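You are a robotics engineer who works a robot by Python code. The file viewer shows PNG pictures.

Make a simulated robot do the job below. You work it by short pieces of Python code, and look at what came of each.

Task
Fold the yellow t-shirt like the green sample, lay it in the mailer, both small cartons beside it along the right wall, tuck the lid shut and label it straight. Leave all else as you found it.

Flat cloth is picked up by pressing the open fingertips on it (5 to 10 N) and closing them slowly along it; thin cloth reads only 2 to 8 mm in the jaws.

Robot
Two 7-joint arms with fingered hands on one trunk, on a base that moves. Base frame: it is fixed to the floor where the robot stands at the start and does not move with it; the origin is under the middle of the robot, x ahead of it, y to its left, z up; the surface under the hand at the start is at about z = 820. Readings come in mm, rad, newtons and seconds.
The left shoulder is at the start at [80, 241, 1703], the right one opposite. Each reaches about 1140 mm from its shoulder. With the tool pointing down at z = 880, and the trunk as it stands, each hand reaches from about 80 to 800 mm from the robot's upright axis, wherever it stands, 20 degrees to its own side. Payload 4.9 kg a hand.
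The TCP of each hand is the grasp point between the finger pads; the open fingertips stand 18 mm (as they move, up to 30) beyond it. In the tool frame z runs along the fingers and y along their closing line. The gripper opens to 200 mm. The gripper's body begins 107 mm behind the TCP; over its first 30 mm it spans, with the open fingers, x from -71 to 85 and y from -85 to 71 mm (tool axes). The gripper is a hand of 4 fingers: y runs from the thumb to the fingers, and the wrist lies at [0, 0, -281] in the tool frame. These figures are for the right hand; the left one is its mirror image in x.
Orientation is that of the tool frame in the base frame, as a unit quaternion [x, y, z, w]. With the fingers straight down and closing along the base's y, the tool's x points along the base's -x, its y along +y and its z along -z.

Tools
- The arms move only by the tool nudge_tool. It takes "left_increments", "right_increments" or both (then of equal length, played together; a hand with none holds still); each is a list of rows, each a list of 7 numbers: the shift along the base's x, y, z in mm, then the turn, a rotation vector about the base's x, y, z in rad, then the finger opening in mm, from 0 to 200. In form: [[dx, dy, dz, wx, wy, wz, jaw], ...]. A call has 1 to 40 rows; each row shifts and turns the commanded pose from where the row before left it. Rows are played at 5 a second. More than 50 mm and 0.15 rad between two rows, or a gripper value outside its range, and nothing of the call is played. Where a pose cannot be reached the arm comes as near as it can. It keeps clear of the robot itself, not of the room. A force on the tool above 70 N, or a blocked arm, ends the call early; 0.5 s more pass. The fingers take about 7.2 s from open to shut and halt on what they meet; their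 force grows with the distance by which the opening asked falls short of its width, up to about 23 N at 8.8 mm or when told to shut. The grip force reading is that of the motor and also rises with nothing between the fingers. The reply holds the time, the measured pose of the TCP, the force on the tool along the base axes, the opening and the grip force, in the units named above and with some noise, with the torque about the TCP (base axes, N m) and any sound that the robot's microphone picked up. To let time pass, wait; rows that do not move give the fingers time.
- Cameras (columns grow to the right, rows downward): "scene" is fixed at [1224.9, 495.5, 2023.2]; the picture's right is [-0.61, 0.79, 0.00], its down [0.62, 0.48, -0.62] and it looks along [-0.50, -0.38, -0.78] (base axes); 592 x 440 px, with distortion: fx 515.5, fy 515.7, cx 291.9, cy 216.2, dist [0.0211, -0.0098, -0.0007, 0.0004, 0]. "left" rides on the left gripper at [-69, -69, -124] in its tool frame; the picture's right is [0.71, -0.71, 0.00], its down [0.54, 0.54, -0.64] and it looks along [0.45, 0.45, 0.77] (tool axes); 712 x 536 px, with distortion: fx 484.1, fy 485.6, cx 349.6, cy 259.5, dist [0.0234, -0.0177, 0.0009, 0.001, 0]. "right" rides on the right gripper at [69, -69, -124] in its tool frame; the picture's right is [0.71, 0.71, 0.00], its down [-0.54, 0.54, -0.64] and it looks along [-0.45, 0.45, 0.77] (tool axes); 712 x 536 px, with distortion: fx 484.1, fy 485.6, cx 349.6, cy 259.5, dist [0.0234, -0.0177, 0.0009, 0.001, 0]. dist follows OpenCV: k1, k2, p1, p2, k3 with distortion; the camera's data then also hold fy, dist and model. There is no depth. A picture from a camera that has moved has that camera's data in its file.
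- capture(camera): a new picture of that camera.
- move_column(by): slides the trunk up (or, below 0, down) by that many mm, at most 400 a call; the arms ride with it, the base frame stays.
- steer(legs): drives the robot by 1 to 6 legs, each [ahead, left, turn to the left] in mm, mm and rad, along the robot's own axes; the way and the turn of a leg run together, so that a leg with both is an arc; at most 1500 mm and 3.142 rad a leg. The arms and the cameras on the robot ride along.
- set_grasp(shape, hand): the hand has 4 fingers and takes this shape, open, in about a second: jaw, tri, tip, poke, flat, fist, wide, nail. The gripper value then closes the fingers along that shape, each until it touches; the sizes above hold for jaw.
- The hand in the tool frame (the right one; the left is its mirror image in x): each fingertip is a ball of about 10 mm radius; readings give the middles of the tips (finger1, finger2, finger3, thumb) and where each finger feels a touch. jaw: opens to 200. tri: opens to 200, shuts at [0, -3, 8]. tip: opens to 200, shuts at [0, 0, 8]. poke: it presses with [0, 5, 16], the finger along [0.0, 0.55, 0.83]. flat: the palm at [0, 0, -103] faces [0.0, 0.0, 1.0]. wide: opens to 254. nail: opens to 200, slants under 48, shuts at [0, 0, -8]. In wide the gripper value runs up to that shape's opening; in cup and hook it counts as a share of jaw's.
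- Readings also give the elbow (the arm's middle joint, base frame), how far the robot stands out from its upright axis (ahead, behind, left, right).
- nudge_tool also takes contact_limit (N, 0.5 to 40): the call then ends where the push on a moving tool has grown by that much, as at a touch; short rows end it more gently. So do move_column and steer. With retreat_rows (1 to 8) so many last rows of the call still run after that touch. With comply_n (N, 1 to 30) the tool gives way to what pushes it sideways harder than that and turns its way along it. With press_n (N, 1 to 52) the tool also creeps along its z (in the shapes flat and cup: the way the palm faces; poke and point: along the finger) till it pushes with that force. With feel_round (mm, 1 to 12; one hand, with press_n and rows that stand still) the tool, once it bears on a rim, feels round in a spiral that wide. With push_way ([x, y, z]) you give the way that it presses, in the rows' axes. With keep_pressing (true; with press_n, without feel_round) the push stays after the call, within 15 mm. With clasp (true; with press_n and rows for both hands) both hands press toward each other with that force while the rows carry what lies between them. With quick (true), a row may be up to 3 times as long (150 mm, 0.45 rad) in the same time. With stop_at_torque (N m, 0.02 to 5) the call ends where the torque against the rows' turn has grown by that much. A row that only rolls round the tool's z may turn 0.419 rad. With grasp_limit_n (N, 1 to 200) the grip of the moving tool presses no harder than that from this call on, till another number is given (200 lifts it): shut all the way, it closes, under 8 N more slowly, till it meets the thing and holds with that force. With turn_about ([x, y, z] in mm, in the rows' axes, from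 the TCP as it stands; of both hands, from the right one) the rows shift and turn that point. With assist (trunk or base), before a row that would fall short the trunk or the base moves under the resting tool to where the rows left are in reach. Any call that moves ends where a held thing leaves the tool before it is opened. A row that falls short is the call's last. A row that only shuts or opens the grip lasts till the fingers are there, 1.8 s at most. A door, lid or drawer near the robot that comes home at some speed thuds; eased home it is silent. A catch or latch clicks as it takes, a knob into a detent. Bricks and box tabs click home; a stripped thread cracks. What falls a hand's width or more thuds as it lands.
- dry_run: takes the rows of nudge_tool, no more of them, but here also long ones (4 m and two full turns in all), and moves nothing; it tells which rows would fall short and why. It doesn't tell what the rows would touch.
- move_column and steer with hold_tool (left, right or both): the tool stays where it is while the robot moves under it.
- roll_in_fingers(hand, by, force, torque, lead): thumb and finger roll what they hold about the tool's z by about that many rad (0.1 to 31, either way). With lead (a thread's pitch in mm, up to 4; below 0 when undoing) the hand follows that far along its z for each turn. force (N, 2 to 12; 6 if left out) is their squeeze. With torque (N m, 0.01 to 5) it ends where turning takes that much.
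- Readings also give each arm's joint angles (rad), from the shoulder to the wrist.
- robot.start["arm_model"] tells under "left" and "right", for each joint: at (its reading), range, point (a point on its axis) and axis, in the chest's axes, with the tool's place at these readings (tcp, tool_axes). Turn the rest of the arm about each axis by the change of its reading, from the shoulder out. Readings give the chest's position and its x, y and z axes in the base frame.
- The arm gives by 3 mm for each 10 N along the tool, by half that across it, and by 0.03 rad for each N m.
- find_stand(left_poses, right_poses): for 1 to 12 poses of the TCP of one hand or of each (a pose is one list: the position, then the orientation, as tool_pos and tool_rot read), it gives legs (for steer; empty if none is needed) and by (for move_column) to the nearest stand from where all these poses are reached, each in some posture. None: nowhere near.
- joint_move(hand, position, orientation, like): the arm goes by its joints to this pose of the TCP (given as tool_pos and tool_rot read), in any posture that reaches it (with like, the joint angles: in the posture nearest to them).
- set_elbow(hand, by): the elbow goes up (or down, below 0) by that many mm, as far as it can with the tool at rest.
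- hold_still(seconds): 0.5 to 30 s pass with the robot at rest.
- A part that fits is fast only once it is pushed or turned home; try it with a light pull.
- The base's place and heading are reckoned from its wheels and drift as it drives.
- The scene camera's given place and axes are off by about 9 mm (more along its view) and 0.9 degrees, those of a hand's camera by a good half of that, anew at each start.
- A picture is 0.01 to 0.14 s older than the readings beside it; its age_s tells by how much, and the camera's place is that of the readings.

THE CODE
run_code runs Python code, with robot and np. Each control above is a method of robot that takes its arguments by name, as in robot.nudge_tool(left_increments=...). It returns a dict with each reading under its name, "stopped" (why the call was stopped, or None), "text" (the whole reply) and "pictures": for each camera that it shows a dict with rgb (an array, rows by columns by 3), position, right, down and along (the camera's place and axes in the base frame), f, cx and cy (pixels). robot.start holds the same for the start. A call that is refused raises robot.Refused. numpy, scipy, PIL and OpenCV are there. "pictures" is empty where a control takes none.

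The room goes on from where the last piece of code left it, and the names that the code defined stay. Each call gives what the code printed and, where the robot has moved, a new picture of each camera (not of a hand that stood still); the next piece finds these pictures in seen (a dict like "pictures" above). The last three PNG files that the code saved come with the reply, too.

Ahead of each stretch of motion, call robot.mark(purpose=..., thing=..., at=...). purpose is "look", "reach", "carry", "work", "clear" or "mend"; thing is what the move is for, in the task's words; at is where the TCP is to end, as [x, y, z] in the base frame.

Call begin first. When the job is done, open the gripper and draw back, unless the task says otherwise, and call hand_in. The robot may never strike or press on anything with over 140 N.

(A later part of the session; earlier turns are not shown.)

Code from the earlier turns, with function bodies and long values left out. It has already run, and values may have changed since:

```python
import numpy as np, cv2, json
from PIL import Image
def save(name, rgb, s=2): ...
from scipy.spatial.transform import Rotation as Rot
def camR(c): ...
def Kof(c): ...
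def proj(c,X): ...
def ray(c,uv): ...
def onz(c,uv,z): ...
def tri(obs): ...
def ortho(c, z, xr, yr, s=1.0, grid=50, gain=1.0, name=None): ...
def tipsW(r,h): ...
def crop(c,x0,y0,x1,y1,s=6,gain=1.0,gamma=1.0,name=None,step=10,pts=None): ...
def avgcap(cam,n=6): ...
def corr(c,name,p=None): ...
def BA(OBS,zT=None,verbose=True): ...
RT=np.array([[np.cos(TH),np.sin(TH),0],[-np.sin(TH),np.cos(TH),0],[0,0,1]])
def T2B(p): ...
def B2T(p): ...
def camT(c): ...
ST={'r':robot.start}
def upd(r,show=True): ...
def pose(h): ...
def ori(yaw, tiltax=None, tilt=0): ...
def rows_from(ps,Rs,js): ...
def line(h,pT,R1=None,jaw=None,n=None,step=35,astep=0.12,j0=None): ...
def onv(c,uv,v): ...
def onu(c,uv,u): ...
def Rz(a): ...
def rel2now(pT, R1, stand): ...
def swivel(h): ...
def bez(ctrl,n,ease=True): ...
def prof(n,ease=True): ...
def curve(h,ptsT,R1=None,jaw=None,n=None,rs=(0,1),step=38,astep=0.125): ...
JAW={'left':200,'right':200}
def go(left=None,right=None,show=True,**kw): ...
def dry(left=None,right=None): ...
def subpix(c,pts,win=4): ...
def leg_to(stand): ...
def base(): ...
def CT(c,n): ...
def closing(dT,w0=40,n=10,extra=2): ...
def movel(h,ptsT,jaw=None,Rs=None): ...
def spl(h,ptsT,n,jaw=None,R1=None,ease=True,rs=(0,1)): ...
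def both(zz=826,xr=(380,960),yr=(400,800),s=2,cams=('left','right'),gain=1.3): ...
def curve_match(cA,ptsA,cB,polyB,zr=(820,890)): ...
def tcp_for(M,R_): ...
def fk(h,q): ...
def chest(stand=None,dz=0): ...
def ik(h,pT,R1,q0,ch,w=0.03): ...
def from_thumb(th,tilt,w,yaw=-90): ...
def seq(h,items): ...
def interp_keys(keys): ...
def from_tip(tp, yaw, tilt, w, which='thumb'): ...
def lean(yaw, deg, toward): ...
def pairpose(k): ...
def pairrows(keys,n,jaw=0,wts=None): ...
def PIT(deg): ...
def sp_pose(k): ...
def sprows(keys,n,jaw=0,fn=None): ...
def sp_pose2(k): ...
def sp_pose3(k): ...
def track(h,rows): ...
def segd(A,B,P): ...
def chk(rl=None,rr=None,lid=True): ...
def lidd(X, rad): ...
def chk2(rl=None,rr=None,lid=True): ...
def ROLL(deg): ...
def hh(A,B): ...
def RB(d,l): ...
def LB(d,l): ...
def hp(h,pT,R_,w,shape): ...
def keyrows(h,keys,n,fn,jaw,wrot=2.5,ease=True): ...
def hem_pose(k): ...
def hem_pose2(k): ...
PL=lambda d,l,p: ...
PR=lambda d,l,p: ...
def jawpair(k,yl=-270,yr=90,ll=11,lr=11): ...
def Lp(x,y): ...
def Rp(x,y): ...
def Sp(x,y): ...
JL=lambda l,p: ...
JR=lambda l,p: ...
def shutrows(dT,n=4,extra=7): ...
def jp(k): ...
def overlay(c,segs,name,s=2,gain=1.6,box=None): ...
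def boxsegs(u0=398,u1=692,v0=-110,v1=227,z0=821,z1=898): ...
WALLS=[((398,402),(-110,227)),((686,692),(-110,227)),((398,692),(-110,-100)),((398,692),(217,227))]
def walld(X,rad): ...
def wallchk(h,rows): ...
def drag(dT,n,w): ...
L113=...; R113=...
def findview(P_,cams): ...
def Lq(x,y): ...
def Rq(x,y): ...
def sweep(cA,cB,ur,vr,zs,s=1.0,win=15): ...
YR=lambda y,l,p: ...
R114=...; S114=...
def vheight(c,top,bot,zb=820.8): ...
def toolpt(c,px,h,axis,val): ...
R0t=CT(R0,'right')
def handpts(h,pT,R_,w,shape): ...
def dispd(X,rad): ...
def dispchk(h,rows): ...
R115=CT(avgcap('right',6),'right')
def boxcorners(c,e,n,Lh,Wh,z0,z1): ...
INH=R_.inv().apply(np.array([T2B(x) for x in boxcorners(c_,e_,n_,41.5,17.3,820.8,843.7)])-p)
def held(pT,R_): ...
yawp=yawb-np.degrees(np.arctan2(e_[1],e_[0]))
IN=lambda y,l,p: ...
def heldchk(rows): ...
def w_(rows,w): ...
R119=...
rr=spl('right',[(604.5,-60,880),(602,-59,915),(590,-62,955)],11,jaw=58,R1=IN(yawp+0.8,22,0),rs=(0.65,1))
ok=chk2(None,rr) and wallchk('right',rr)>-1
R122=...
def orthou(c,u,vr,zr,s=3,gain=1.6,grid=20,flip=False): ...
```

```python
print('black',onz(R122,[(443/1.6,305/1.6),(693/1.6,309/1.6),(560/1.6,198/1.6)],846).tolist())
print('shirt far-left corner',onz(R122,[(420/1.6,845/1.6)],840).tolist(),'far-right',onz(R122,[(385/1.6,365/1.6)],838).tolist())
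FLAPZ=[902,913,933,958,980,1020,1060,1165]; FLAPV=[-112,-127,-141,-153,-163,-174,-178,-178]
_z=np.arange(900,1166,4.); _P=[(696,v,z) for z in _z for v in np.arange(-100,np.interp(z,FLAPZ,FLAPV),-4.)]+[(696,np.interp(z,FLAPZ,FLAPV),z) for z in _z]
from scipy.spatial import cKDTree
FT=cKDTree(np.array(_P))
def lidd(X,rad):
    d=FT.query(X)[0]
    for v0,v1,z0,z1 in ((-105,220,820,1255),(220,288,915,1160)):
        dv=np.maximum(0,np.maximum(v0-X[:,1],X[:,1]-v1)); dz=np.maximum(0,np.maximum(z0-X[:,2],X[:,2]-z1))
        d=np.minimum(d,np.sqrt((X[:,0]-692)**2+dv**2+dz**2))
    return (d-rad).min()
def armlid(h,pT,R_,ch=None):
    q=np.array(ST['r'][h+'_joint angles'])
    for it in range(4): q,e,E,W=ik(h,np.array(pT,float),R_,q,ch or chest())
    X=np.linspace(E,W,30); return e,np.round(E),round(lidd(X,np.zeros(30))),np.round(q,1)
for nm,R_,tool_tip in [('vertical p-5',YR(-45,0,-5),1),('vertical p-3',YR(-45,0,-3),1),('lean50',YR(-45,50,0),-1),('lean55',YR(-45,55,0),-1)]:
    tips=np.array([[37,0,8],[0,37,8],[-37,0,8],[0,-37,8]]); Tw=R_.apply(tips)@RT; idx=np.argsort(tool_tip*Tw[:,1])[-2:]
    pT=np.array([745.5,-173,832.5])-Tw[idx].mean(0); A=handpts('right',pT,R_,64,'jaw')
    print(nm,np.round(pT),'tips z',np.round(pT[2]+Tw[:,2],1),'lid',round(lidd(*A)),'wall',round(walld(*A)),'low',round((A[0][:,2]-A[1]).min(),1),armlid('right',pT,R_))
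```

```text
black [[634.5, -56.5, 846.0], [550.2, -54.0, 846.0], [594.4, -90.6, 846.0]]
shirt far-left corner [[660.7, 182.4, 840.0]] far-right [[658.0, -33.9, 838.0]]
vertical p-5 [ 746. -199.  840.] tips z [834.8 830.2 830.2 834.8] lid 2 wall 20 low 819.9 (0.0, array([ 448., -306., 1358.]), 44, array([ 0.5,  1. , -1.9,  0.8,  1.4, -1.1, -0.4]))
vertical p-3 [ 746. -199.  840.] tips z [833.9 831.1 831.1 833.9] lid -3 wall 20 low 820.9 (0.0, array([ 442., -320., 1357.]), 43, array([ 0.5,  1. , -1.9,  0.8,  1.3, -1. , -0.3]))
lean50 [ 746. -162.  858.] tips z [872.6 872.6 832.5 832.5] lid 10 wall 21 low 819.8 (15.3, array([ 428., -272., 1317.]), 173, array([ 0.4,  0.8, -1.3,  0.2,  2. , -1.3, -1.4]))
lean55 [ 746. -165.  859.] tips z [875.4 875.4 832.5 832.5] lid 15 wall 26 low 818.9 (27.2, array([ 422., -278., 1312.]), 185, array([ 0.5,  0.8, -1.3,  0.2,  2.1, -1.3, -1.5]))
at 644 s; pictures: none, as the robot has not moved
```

```python
Cw=onz(R0t,[(726/2,567/2),(668/2,592/2),(834/2,715/2),(783/2,735/2)],836.8); print(Cw,np.linalg.norm(Cw[0]-Cw[2]),np.linalg.norm(Cw[1]-Cw[3]))
print(onz(R115,[(712/1.6,757/1.6),(706/1.6,706/1.6)],836.8))
print('front wall inner top',onz(R113,[(590,200),(570,270)],898).tolist(),onz(L113,[(118,185),(150,275)],898).tolist())
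for dz in (0,-60,-100):
  for nm,R_,tool_tip in [('vertical p-5',YR(-45,0,-5),1),('l4 p-5',YR(-45,4,-5),1),('lean50',YR(-45,50,0),-1)]:
    tips=np.array([[37,0,8],[0,37,8],[-37,0,8],[0,-37,8]]); Tw=R_.apply(tips)@RT; idx=np.argsort(tool_tip*Tw[:,1])[-2:]
    pT=np.array([745.5,-173,832.5])-Tw[idx].mean(0); A=handpts('right',pT,R_,64,'jaw')
    print(dz,nm,np.round(pT),'lid',round(lidd(*A)),armlid('right',pT,R_,chest(None,dz)))
```

```text
[[ 729.6 -181.6  836.8]
 [ 766.  -181.8  836.8]
 [ 734.7  -40.7  836.8]
 [ 770.7  -39.3  836.8]] 140.99226929161753 142.57748770405516
[[757.8 -45.3 836.8]
 [729.9 -73.  836.8]]
front wall inner top [[398.0, -15.9, 898.0], [393.8, 38.6, 898.0]] [[399.6, 181.8, 898.0], [398.2, 109.2, 898.0]]
0 vertical p-5 [ 746. -199.  840.] lid 2 (0.0, array([ 448., -306., 1358.]), 44, array([ 0.5,  1. , -1.9,  0.8,  1.4, -1.1, -0.4]))
0 l4 p-5 [ 746. -200.  839.] lid 5 (0.0, array([ 442., -312., 1353.]), 60, array([ 0.5,  1. , -1.8,  0.8,  1.4, -1. , -0.4]))
0 lean50 [ 746. -162.  858.] lid 10 (15.3, array([ 428., -272., 1317.]), 173, array([ 0.4,  0.8, -1.3,  0.2,  2. , -1.3, -1.4]))
-60 vertical p-5 [ 746. -199.  840.] lid 2 (0.0, array([ 446., -353., 1328.]), 51, array([ 0.6,  1.1, -1.9,  1. ,  1.3, -1.1, -0.3]))
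-60 l4 p-5 [ 746. -200.  839.] lid 5 (0.0, array([ 439., -360., 1323.]), 67, array([ 0.6,  1.1, -1.9,  1. ,  1.4, -1.1, -0.3]))
-60 lean50 [ 746. -162.  858.] lid 10 (0.0, array([ 394., -344., 1256.]), 194, array([ 0.7,  0.9, -1.4,  0.6,  2. , -1.3, -1.2]))
-100 vertical p-5 [ 746. -199.  840.] lid 2 (0.0, array([ 446., -375., 1309.]), 54, array([ 0.6,  1.1, -1.9,  1.1,  1.3, -1.2, -0.2]))
-100 l4 p-5 [ 746. -200.  839.] lid 5 (0.0, array([ 438., -383., 1304.]), 70, array([ 0.7,  1.1, -1.9,  1.1,  1.4, -1.2, -0.3]))
-100 lean50 [ 746. -162.  858.] lid 10 (0.0, array([ 373., -381., 1221.]), 200, array([ 0.8,  0.9, -1.5,  0.8,  1.9, -1.2, -1. ]))
at 644 s; pictures: none, as the robot has not moved
```

```python
pr=B2T(pose('right')[0]); n=15; js=[float(max(14,58-5.6*(i+1))) for i in range(n)]
rr=keyrows('right',[(*pr,yawp+0.8,22,0),(548,-65,938,44,21,0),(522,-67,900,45,20,0),(519,-67,865,45,20,0),(521,-67,846,45,20,0)],n,IN,js)
rr+=drag((45,0,0),7,14)
ok=chk2(None,rr) and wallchk('right',rr)>1
if ok:
    robot.mark(purpose='work',thing='small black carton (push it toward the back wall)',at=list(map(float,T2B((566,-67,846)))))
    go(None,rr)
    R123=CT(avgcap('right',4),'right'); save('a.png',np.clip(R123['rgb']*2.4,0,255),1.6)
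```

```text
right n 22 elbow v -301 -268 end [ 479. -268. 1386.] lid 107 err 0.0 step 12 0.01
hand-hand 86 at 21 hand-lid {'left': 90, 'right': 43} lowest {'left': 998, 'right': 824}
right wall gap 6 at 13 end 6
t 648.6 stopped None
["right joints allow a turn about the tool's z of: [4.712, -2.094]", 'stops so far: 2']
left T [ 530.1  236.3 1019.7] F [-2.2  1.4  0.4] w 112.1 gf 0.1 elb [ 434.8  594.9 1512. ]
right T [565.7 -67.2 846.1] F [-1.6  0.4 -1.3] w 14.0 gf 0.1 elb [ 477.6 -269.1 1387. ]
at 649 s; pictures: scene, right, a.png
```

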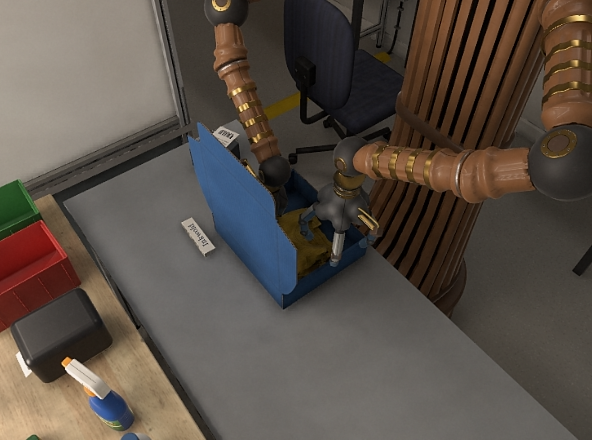

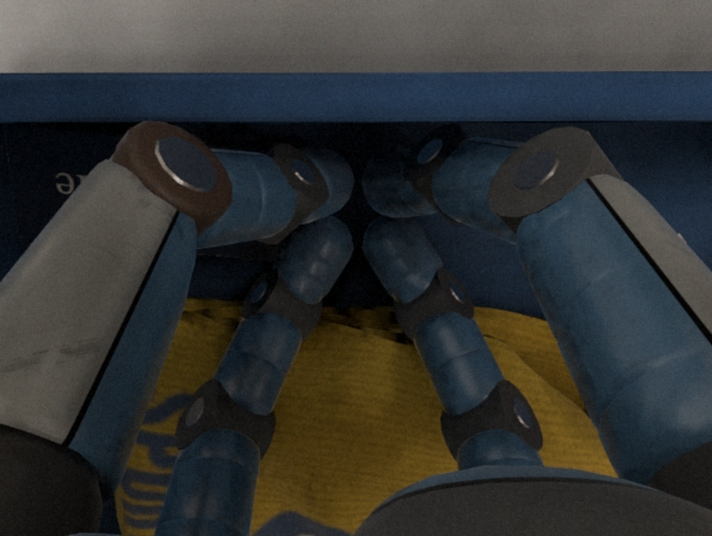

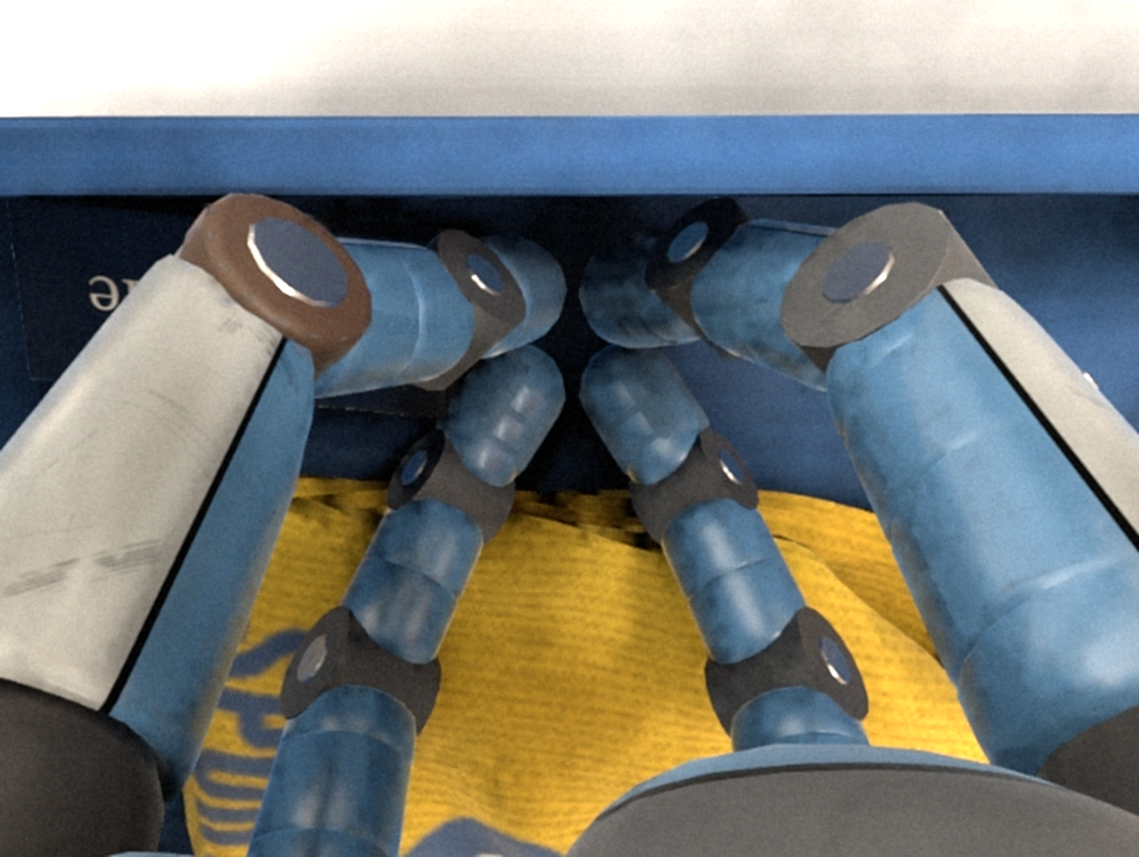

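```python
pr=B2T(pose('right')[0]); n=9; js=[float(min(64,14+5.6*max(0,i-2))) for i in range(n)]
rr=keyrows('right',[(*pr,45,20,0),(560,-66,865,45,20,0),(560,-66,915,45,19,0),(565,-85,960,42,10,0)],n,IN,js)
ok=chk2(None,rr) and wallchk('right',rr)>1
if ok:
    robot.mark(purpose='reach',thing='small white carton',at=list(map(float,T2B((746,-162,858)))))
    go(None,rr,show=False)
    R124=CT(avgcap('right',5),'right'); ortho(R124,846,(390,700),(-120,200),s=3,grid=20,gain=2.6,name='o.png')
pr=B2T(pose('right')[0]); n=17; js=[float(min(64,JAW['right']+5.6*(i+1))) for i in range(n)]
rr=keyrows('right',[(*pr,42,-10,0),(580,-170,1000,15,5,0),(640,-265,1020,-25,22,0),(700,-280,1015,-45,30,0)],n,YR,js)
print(chk2(None,rr),wallchk('right',rr),dispchk('right',rr))
```

```text
right n 9 elbow v -373 -272 end [ 472. -373. 1460.] lid 125 err 0.0 step 17 0.054
hand-hand 89 at 0 hand-lid {'left': 90, 'right': 63} lowest {'left': 998, 'right': 832}
right wall gap 7 at 0 end 48
right n 17 elbow v -539 -388 end [ 325. -506. 1414.] lid 113 err 0.0 step 19 0.114
hand-hand 179 at 0 hand-lid {'left': 90, 'right': 24} lowest {'left': 998, 'right': 943}
right wall gap 53 at 0 end 175
right dispenser gap 100 at 7
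True 53 100
at 651 s; pictures: scene, right, o.png
```

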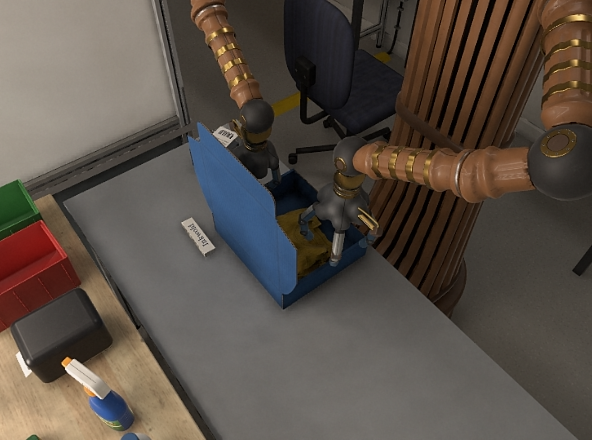

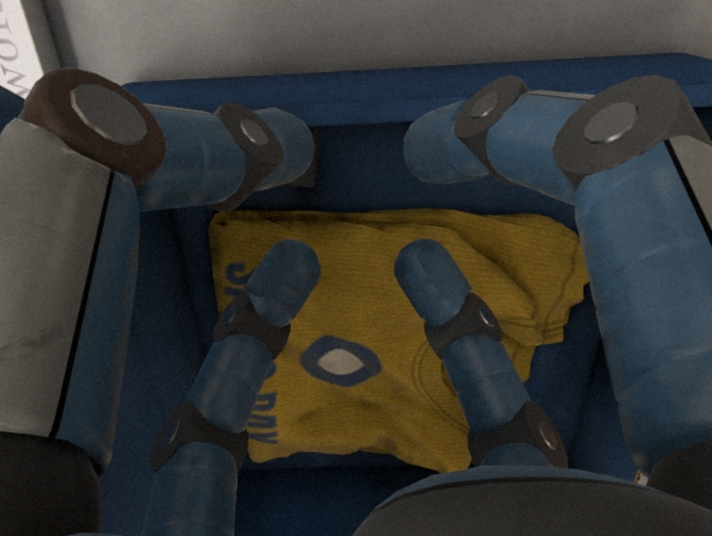

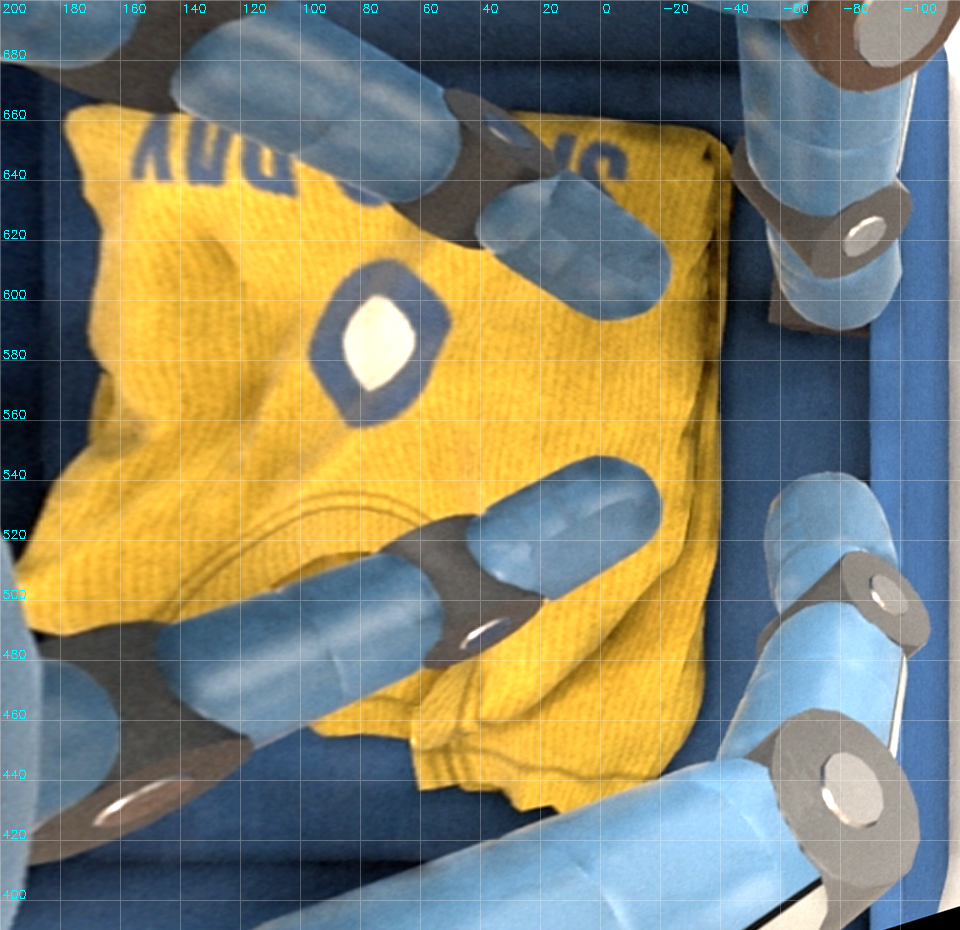

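```python
rr=keyrows('right',[(*pr,42,-10,0),(580,-170,1000,15,0,0),(635,-262,1015,-25,10,0),(705,-275,1005,-45,20,0)],n,YR,js)
if chk2(None,rr) and wallchk('right',rr)>10:
    go(None,rr,show=False)
    upd(robot.move_column(by=-70))
    pr=B2T(pose('right')[0])
    rr=keyrows('right',[(*pr,-45,20,0),(735,-255,905,-45,34,0),(745,-220,876,-45,46,0),(745.5,-200,866,-45,50,0)],9,YR,64)
    if chk2(None,rr) and wallchk('right',rr)>10 and dispchk('right',rr)>10:
        go(None,rr)
        R125=CT(avgcap('right',5),'right'); S125=CT(avgcap('scene',4),'scene'); ortho(R125,836.8,(680,820),(-260,-20),s=4,grid=10,gain=1.2,name='o.png')
```

```text
right n 17 elbow v -528 -387 end [ 340. -498. 1420.] lid 109 err 0.0 step 19 0.115
hand-hand 179 at 0 hand-lid {'left': 90, 'right': 22} lowest {'left': 998, 'right': 943}
right wall gap 53 at 0 end 161
t 656.8 stopped None
['stops so far: 2']
left T [529.9 234.5 950.6] F [-1.6  0.9 -0.5] w 112.3 gf 0.0 elb [ 434.8  594.9 1443. ]
right T [ 704.4 -274.1  935.4] F [-1.3  0.7 -2.8] w 64.0 gf 0.1 elb [ 337.6 -502.6 1354. ]
right n 9 elbow v -495 -369 end [ 394. -369. 1261.] lid 172 err 0.0 step 16 0.077
hand-hand 362 at 8 hand-lid {'left': 90, 'right': 38} lowest {'left': 929, 'right': 828}
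right wall gap 56 at 8 end 56
right dispenser gap 68 at 8
t 659.2 stopped None
["right joints allow a turn about the tool's z of: [4.363, -1.745]", 'stops so far: 2']
left T [529.9 234.7 950.3] F [-1.5  1.  -0.8] w 112.3 gf 0.0 elb [ 434.8  594.9 1442. ]
right T [ 745.5 -199.8  864.6] F [-0.2 -1.  -2.6] w 64.2 gf 0.1 elb [ 385.2 -374.4 1258. ]
at 659 s; pictures: scene, right, left, o.png
```

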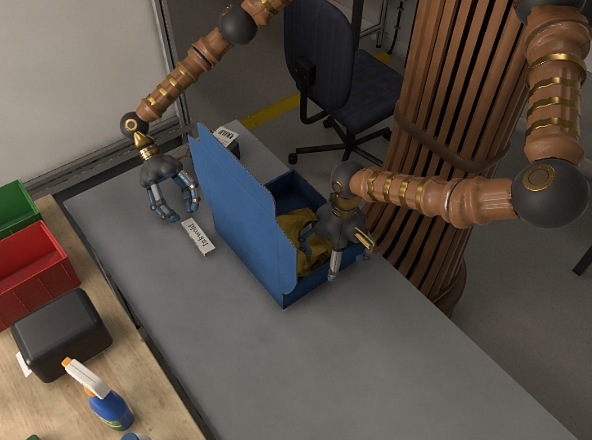

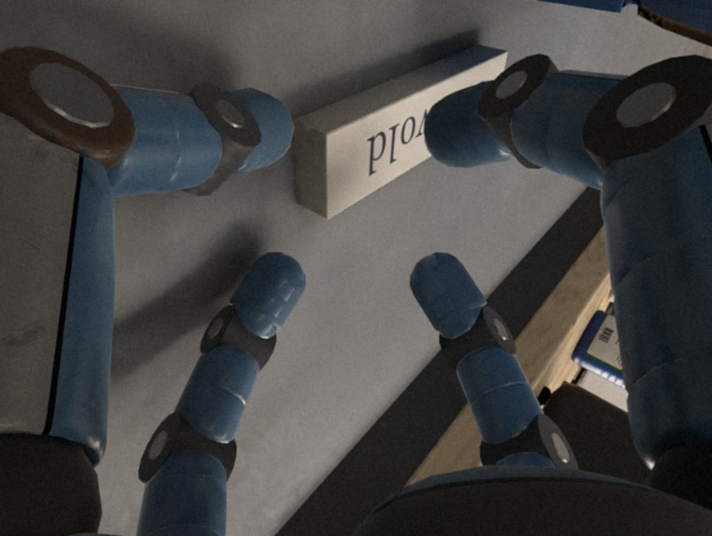

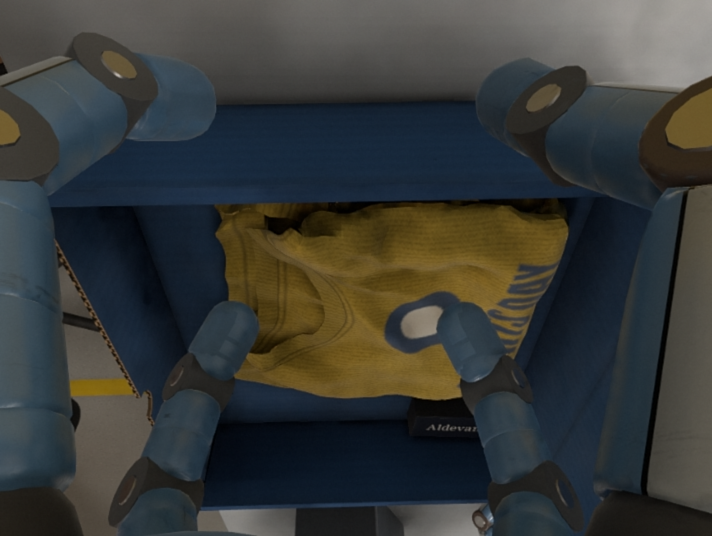

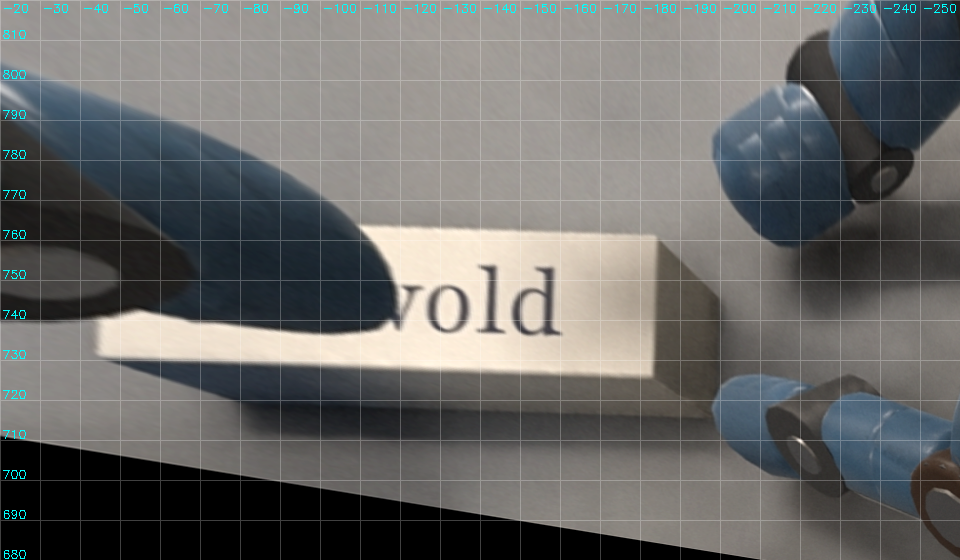

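```python
import inspect
print(pose('right')); print(pose('left'))
S=CT(avgcap('scene',3),'scene'); R=CT(avgcap('right',3),'right')
print(S.keys())
```

```text
(array([ 675.7, -373. ,  864.6]), Rotation.from_matrix(array([[-0.57761629,  0.79564968,  0.18248563],
                            [ 0.60990742,  0.2720631 ,  0.74430815],
                            [ 0.54256093,  0.54122385, -0.64242072]])))
(array([570.8, 100.5, 950.3]), Rotation.from_matrix(array([[ 0.51473124, -0.85700109,  0.02451273],
                            [-0.85576865, -0.51530745, -0.04602438],
                            [ 0.05207454,  0.00271297, -0.99863952]])))
dict_keys(['position', 'right', 'down', 'along', 'f', 'cx', 'cy', 'fy', 'dist', 'model', 'age_s', 'rgb'])
at 659 s; pictures: none, as the robot has not moved
```

```python
save('a.png',np.clip(S['rgb']*1.2,0,255),2); save('b.png',np.clip(R['rgb']*1.3,0,255),1.5)
print(B2T(tipsW(ST['r'],'right')))
print(INH)
print(ST['r']['text'])
```

```text
[[ 716.8 -175.2  881.7]
 [ 775.7 -174.4  881.7]
 [ 775.2 -212.4  837.6]
 [ 715.7 -212.7  836.4]]
[[-37.20478426  -9.26383598  21.08415011]
 [-35.94670071 -10.64304492  -1.73963153]
 [-13.8659772  -34.65092759  23.90472884]
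 [-12.60789365 -36.03013653   1.0809472 ]
 [ 23.89969997  46.90769881  21.05796092]
 [ 25.15778353  45.52848987  -1.76582073]
 [ 47.23850704  21.5206072   23.87853965]
 [ 48.49659059  20.14139826   1.054758  ]]
t: 659.2
left_tool_pos: [570.8, 100.5, 950.3]
left_tool_rot: [0.87, -0.492, 0.022, 0.014]
left_force: [-1.2, 1.3, -0.8]
left_torque: [-0.19, -0.27, -0.24]
left_gripper_width: 112.3
left_finger_force: 0.0
left_shape: jaw
left_fingertips: [[-65.4, -0.4, 9.2], [0.2, 66.1, 7.9], [65.7, 0.0, 9.3], [-0.5, -66.3, 8.3]]
left_joint angles: [0.768, 1.419, -2.225, 2.046, 1.051, -1.042, -0.888]
left_elbow: [565.0, 473.0, 1442.0]
right_tool_pos: [675.7, -373.0, 864.6]
right_tool_rot: [0.445, 0.789, 0.407, -0.114]
right_force: [-0.4, -0.9, -2.6]
right_torque: [0.46, -0.07, 0.03]
right_gripper_width: 64.2
right_finger_force: 0.1
right_shape: jaw
right_fingertips: [[40.7, 0.1, 7.9], [-0.6, 42.1, 8.4], [-41.4, 0.6, 7.6], [-0.1, -42.2, 8.2]]
right_joint angles: [0.744, 0.895, -1.485, 0.637, 1.997, -1.274, -1.176]
right_elbow: [284.0, -456.0, 1258.0]
right joints allow a turn about the tool's z of: [4.363, -1.745]
trunk travel left (down, up): [-552.0, 288.0]
robot x, y, heading: [35.1, 66.6, -0.242]
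stands out: [800.0, 300.0, 610.0, 560.0]
chest position: [41.4, 64.2, 1534.6]
chest axes: [[0.9712, -0.2384, -0.0046], [0.2384, 0.9712, 0.0004], [0.0044, -0.0015, 1.0]]
stops so far: 2
at 659 s; pictures: a.png, b.png
```

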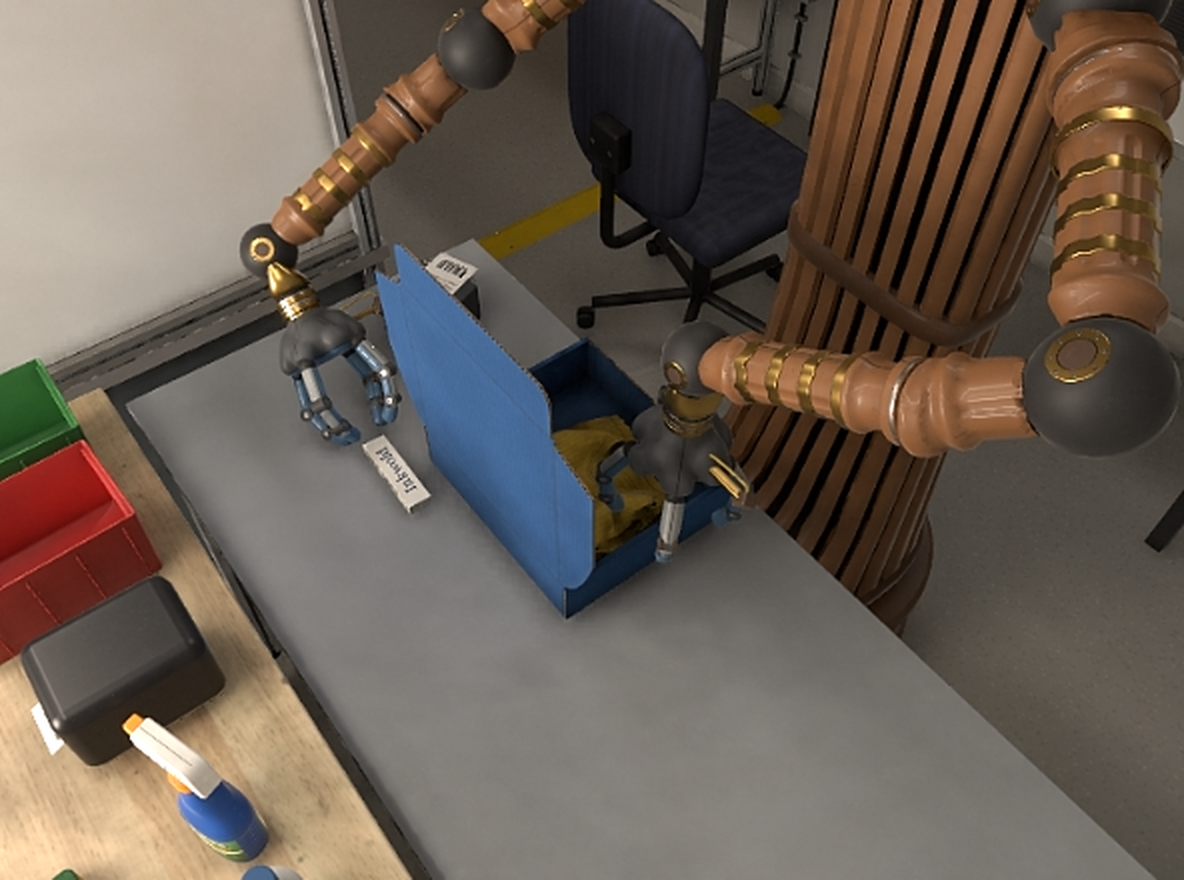

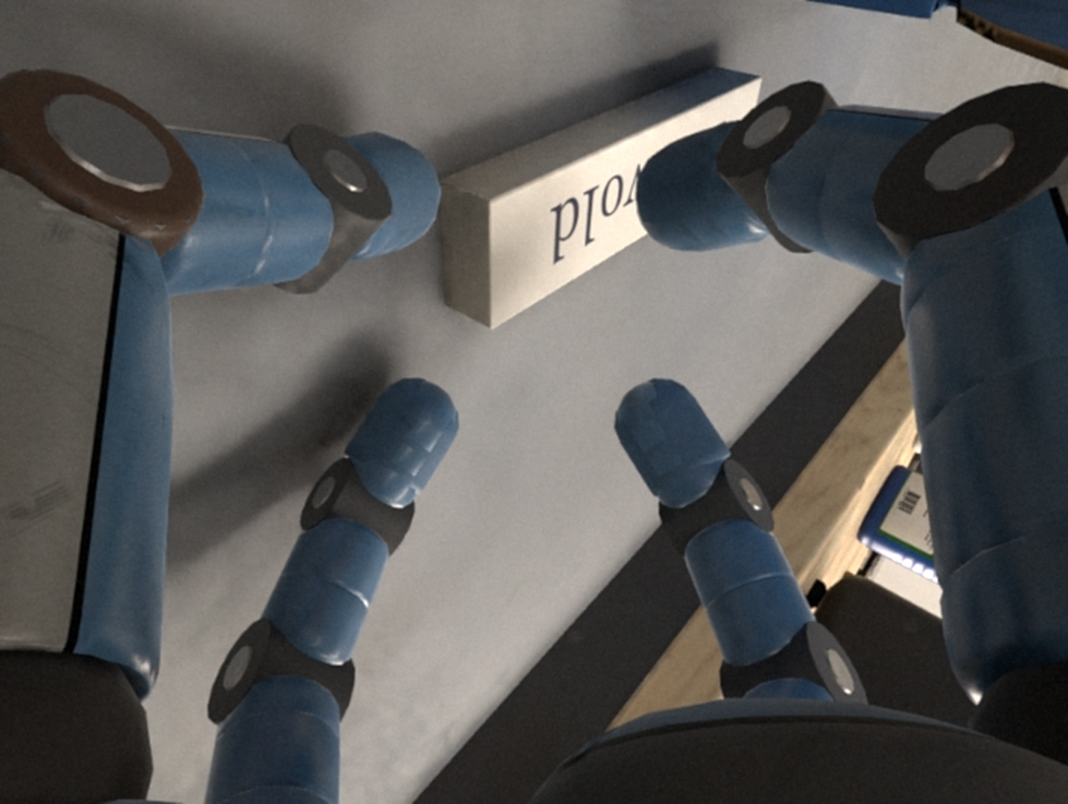

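```python
C=np.array([(726,-183),(761,-184),(766,-44),(731,-44)],float)
segs=[]
for i in range(4):
    a,b=C[i],C[(i+1)%4]
    segs+=[(np.r_[a,836.8],np.r_[b,836.8]),(np.r_[a,820.8],np.r_[b,820.8]),(np.r_[a,820.8],np.r_[a,836.8])]
overlay(R,segs,'a.png',2,1.3)
print(proj(R,B2T(tipsW(ST['r'],'right'))))
for px in [(327,133),(328,218),(507,51)]: print(onz(R,px,836.8))
for px in [(294,120),(296,203),(476,45)]: print(onz(R,px,820.8))
rr=keyrows('right',[(745.5,-200,865,-45,50,0),(744,-180,860,-45,50,0),(743.5,-163,859,-45,50,0)],6,YR,68)
print(chk2(None,rr)); 
```

```text
[[455.20515052 139.91536393]
 [434.05897066 284.84356638]
 [278.56897943 284.63060967]
 [256.12161618 135.37881097]]
[[ 725.8 -182.5  836.8]]
[[ 760.9 -183.4  836.8]]
[[730.7 -45.2 836.8]]
[[ 725.7 -182.6  820.8]]
[[ 760.  -185.   820.8]]
[[729.9 -48.8 820.8]]
right n 6 elbow v -367 -364 end [ 386. -364. 1250.] lid 140 err 0.0 step 8 0.002
hand-hand 328 at 5 hand-lid {'left': 90, 'right': 9} lowest {'left': 929, 'right': 820}
True
at 659 s; pictures: scene, a.png
```

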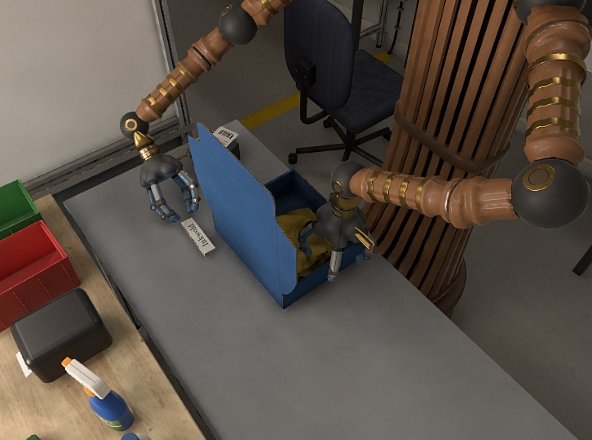

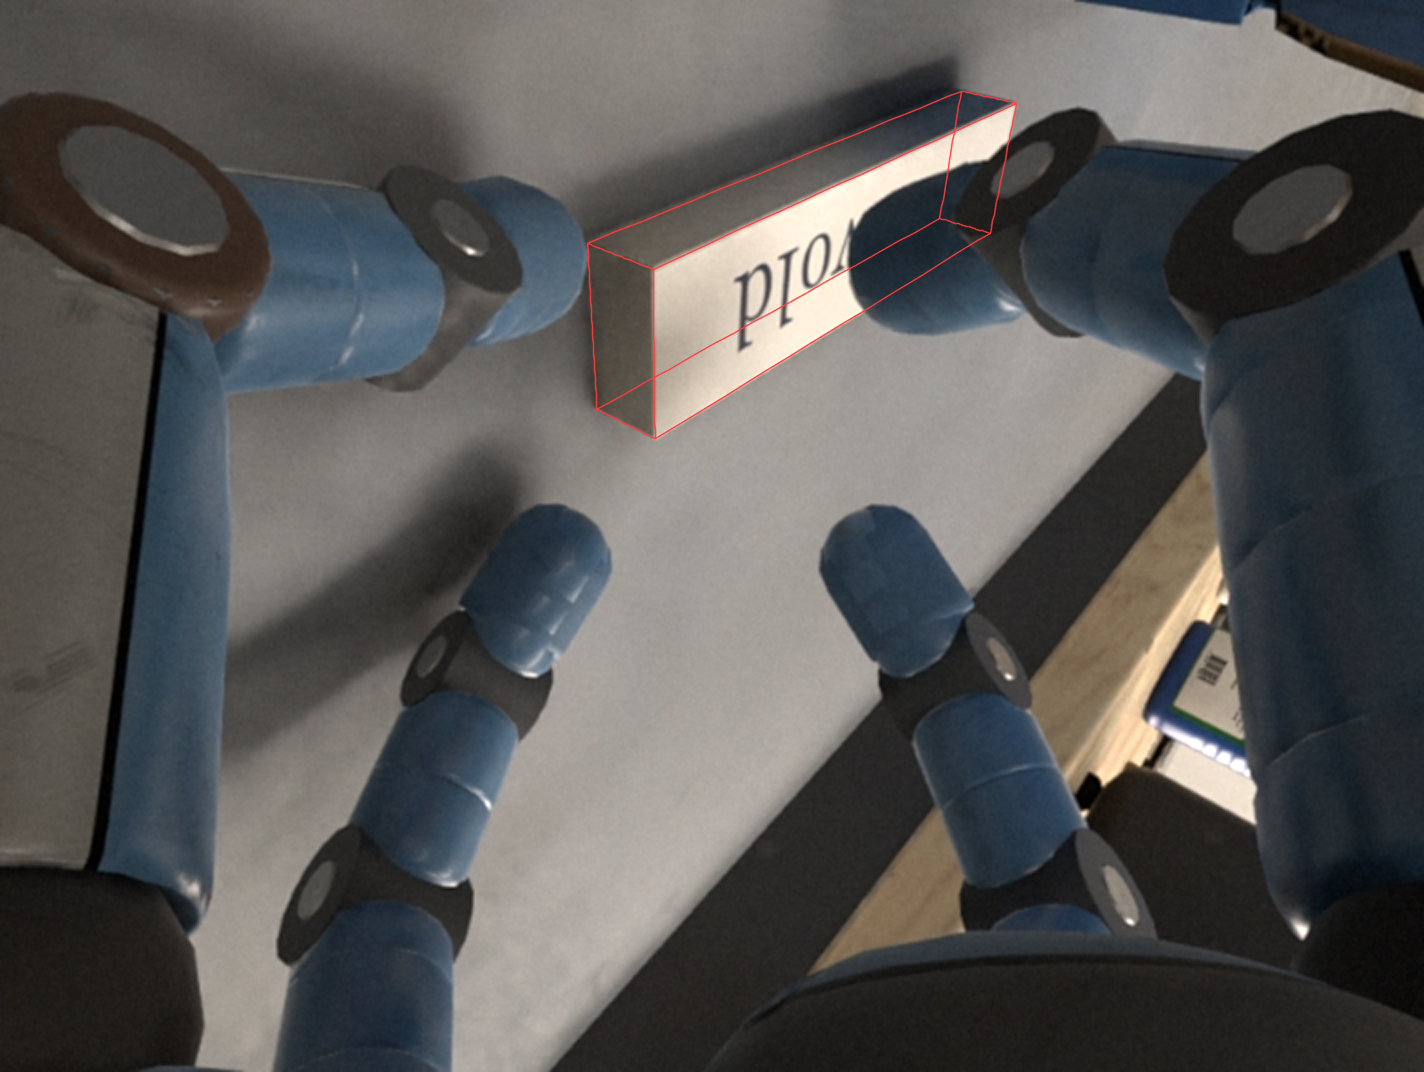

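```python
robot.mark(purpose='reach',thing='small white carton',at=[float(x) for x in T2B((743.7,-163,859))])
rr=keyrows('right',[(745.5,-200,865,-45,50,0),(744,-182,862,-45,50,0),(743.7,-163,861,-45,50,0)],6,YR,67.5)
rr+=[[0,0,-1,0,0,0,62],[0,0,-1,0,0,0,56],[0,0,0,0,0,0,0],[0,0,0,0,0,0,0]]
r=go(None,rr,grasp_limit_n=9)
print(B2T(tipsW(ST['r'],'right'))); print([l for l in r['text'].split('\n') if 'touch' in l])
R=CT(avgcap('right',3),'right'); overlay(R,segs,'a.png',1,1.3)
```

```text
t 664.4 stopped None
["right joints allow a turn about the tool's z of: [4.363, -1.92]", 'stops so far: 2']
left T [530.1 234.8 950.1] F [-1.5  1.1 -0.8] w 112.3 gf 0.1 elb [ 434.8  594.9 1442. ]
right T [ 743.8 -163.4  859.5] F [ 1.1  0.7 -1.6] w 32.0 gf 6.6 elb [ 379.7 -372.7 1251. ]
[[ 734.5 -158.9  854.3]
 [ 749.2 -159.8  852.1]
 [ 770.5 -172.1  837.7]
 [ 720.1 -173.9  836.7]]
['right_touch: [-, -, [-29.9, -1.8, 6.7], [-4.9, -28.7, 7.3]]']
at 664 s; pictures: scene, right, a.png
```

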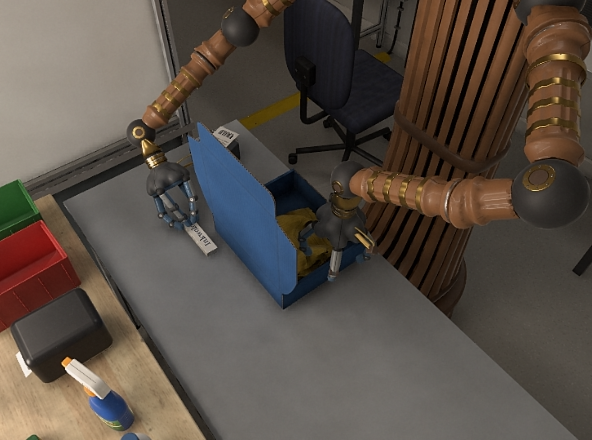

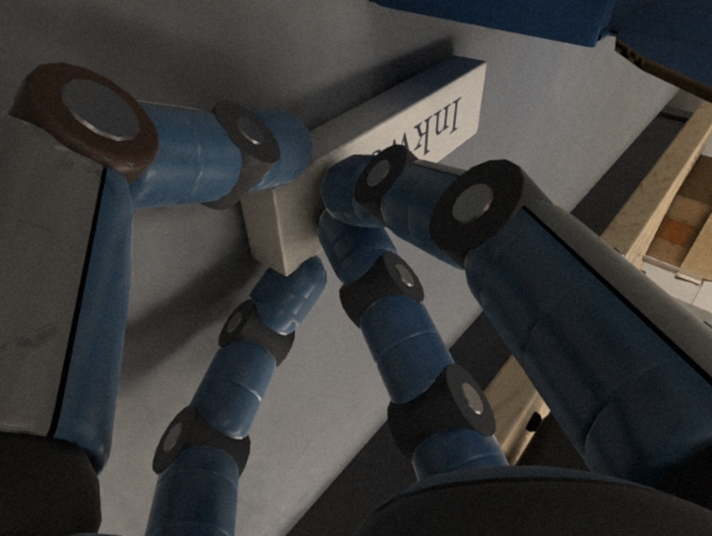

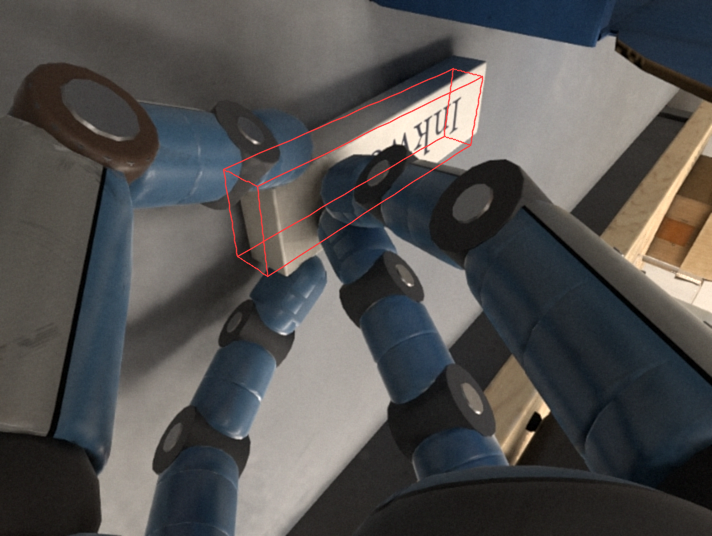

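```python
crop(R,220,40,500,300,s=4,gain=1.8,name='a.png',step=20)
```

```text
at 664 s; pictures: a.png
```

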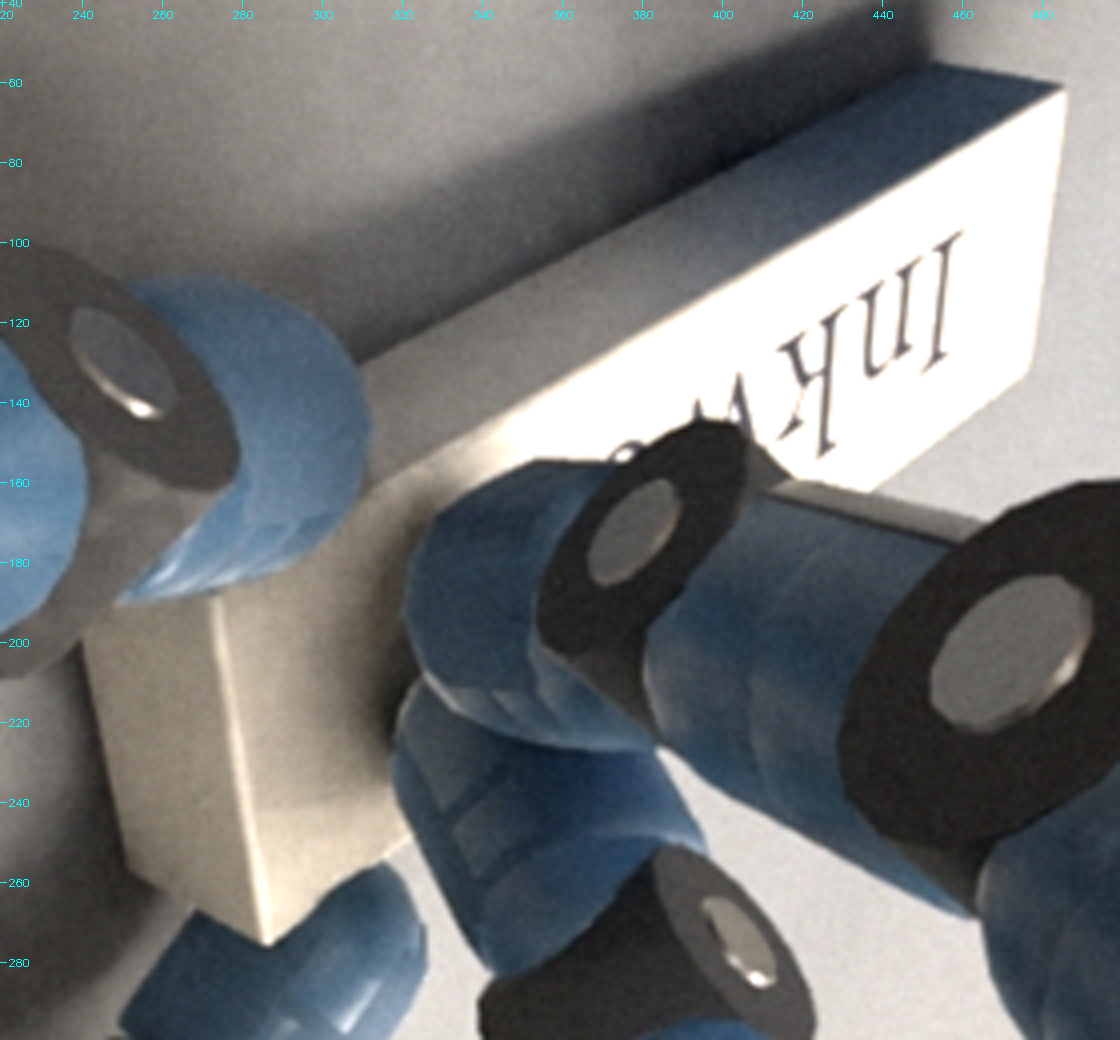

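```python
from scipy.optimize import least_squares
def fitbox(c,obs,dims,x0,prior=0.0):
    # obs: list of ((sx,sy,sz),(px,py)); dims half sizes
    def f(x):
        Rm=Rot.from_rotvec(x[3:]); P=np.array([x[:3]+Rm.apply(np.array(s)*dims) for s,_ in obs])
        return (proj(c,P)-np.array([p for _,p in obs])).ravel()
    s=least_squares(f,x0); Rm=Rot.from_rotvec(s.x[3:])
    cor=np.array([s.x[:3]+Rm.apply(np.array([a,b,d])*dims) for a in (-1,1) for b in (-1,1) for d in (-1,1)])
    return s.x,np.round(s.fun,1),cor
obs=[((-1,1,1),(486,61)),((1,1,1),(477,133)),((-1,1,-1),(453,54.5)),((1,-1,1),(286.5,276)),((1,-1,-1),(251,256))]
x,res,cor=fitbox(R,obs,np.array([17.5,69.5,8]),[746,-114,829,0,0,0]); print(x,np.degrees(x[3:]),res); print(cor)
```

```text
[ 7.38693138e+02 -1.15589170e+02  8.34925308e+02 -5.99056676e-02
 -5.60666881e-02 -3.23233784e-02] [-3.43234192 -3.2123846  -1.85199316] [ 0.  -1.2 -1.3  0.5  1.3  0.6 -0.3 -1.4  0.3  1.6]
[[ 719.30976984 -184.87857239  830.05050577]
 [ 718.42934591 -183.90683486  845.99668336]
 [ 724.03017739  -46.20039129  821.86027755]
 [ 723.14975347  -45.22865375  837.80645515]
 [ 754.23652253 -185.94968545  832.04416157]
 [ 753.3560986  -184.97794792  847.99033916]
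 [ 758.95693008  -47.27150435  823.85393336]
 [ 758.07650615  -46.29976682  839.80011095]]
at 664 s; pictures: none, as the robot has not moved
```

```python
rr=keyrows('right',[(743.8,-163.4,859.5,-45,50,0),(741,-215,859,-45,48,0),(728,-277,858,-45,44,0)],12,YR,0)
ok=chk2(None,rr); dispchk('right',rr)
T_=track('right',rr); print(np.round(T_[-1][2]),np.round(T_[-1][3]))
if ok:
    robot.mark(purpose='carry',thing='small white carton',at=[float(x) for x in T2B((728,-277,858))])
    r=go(None,rr)
    print(B2T(tipsW(ST['r'],'right'))); print([l for l in r['text'].split('\n') if 'touch' in l])
    R=CT(avgcap('right',3),'right')
```

```text
right n 12 elbow v -402 -366 end [ 377. -402. 1270.] lid 144 err 0.0 step 11 0.013
hand-hand 361 at 0 hand-lid {'left': 90, 'right': 37} lowest {'left': 929, 'right': 837}
right dispenser gap 44 at 10
[ 377. -402. 1270.] [ 728. -472. 1060.]
t 667.8 stopped None
["right joints allow a turn about the tool's z of: [4.363, -1.745]", 'stops so far: 2']
left T [530.  234.5 950.2] F [-0.5  1.  -0.9] w 112.3 gf 0.0 elb [ 434.8  594.9 1442. ]
right T [ 727.2 -276.9  858.3] F [ 1.  -0.7 -0.5] w 32.8 gf 6.6 elb [ 363.6 -411.7 1267. ]
[[ 718.7 -273.4  853.2]
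 [ 733.2 -273.7  849.2]
 [ 752.7 -288.8  836.2]
 [ 702.7 -289.7  836. ]]
['right_touch: [-, -, [-31.4, -4.0, 8.5], [-4.3, -29.8, 6.7]]']
at 668 s; pictures: scene, right
```

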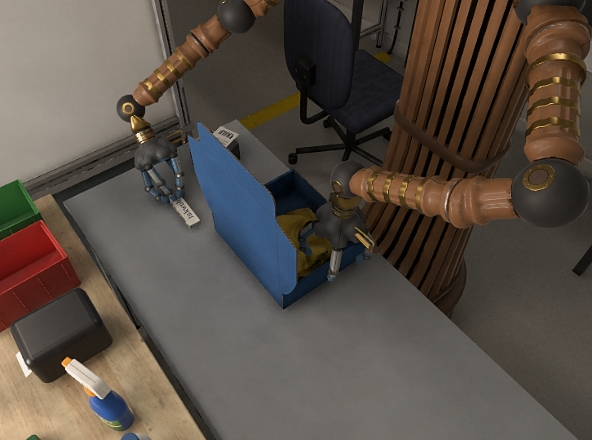

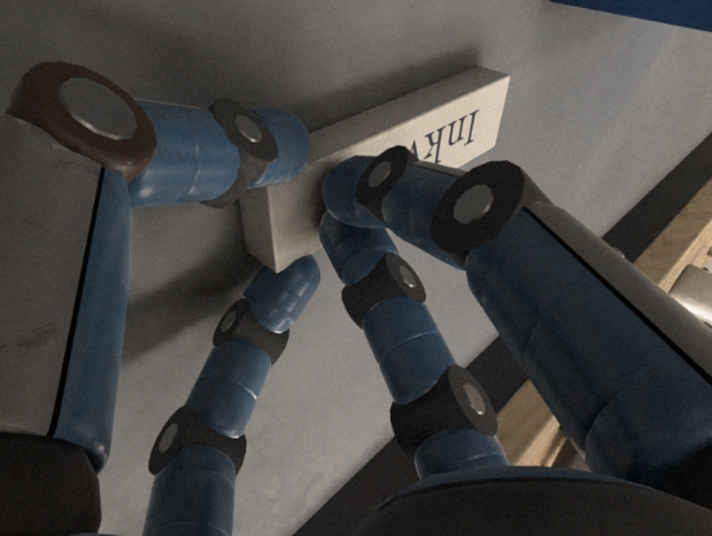

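```python
robot.mark(purpose='reach',thing='small white carton',at=[float(x) for x in T2B((729,-256,840))])
rr=[[0,0,0,0,0,0,66]]
r=go(None,rr,show=False); print(r['stopped'],B2T(tipsW(ST['r'],'right')))
rr=keyrows('right',[(727.2,-276.9,858.3,-45,44,0),(727.5,-274,866,-45,34,0),(728.5,-263,870,-45,14,0),(729,-256,866,-45,0,0)],11,YR,70)
ok=chk2(None,rr); dispchk('right',rr)
if ok:
    r=go(None,rr)
    print(B2T(tipsW(ST['r'],'right')))
    R=CT(avgcap('right',3),'right'); S=CT(avgcap('scene',3),'scene')
    ortho(R,836.8,(660,800),(-330,-130),s=4,grid=20,gain=1.4,name='a.png')
```

```text
None [[ 699.2 -250.4  872.6]
 [ 756.5 -252.   873.4]
 [ 757.  -292.1  832.3]
 [ 697.3 -293.1  831.7]]
right n 11 elbow v -454 -413 end [ 410. -432. 1344.] lid 93 err 0.0 step 3 0.082
hand-hand 371 at 10 hand-lid {'left': 90, 'right': 25} lowest {'left': 929, 'right': 823}
right dispenser gap 49 at 0
t 673.4 stopped None
["right joints allow a turn about the tool's z of: [3.665, -2.793]", 'stops so far: 2']
left T [530.1 234.8 950.1] F [-0.5  0.3 -0.6] w 112.3 gf 0.3 elb [ 434.8  594.9 1442. ]
right T [ 728.6 -256.1  865.5] F [-0.8 -0.3 -4.2] w 70.7 gf 0.1 elb [ 414.4 -434.2 1359. ]
[[ 696.  -224.9  857.1]
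 [ 760.4 -224.6  856.8]
 [ 761.  -288.   857.6]
 [ 697.1 -287.9  857.8]]
at 673 s; pictures: scene, right, a.png
```

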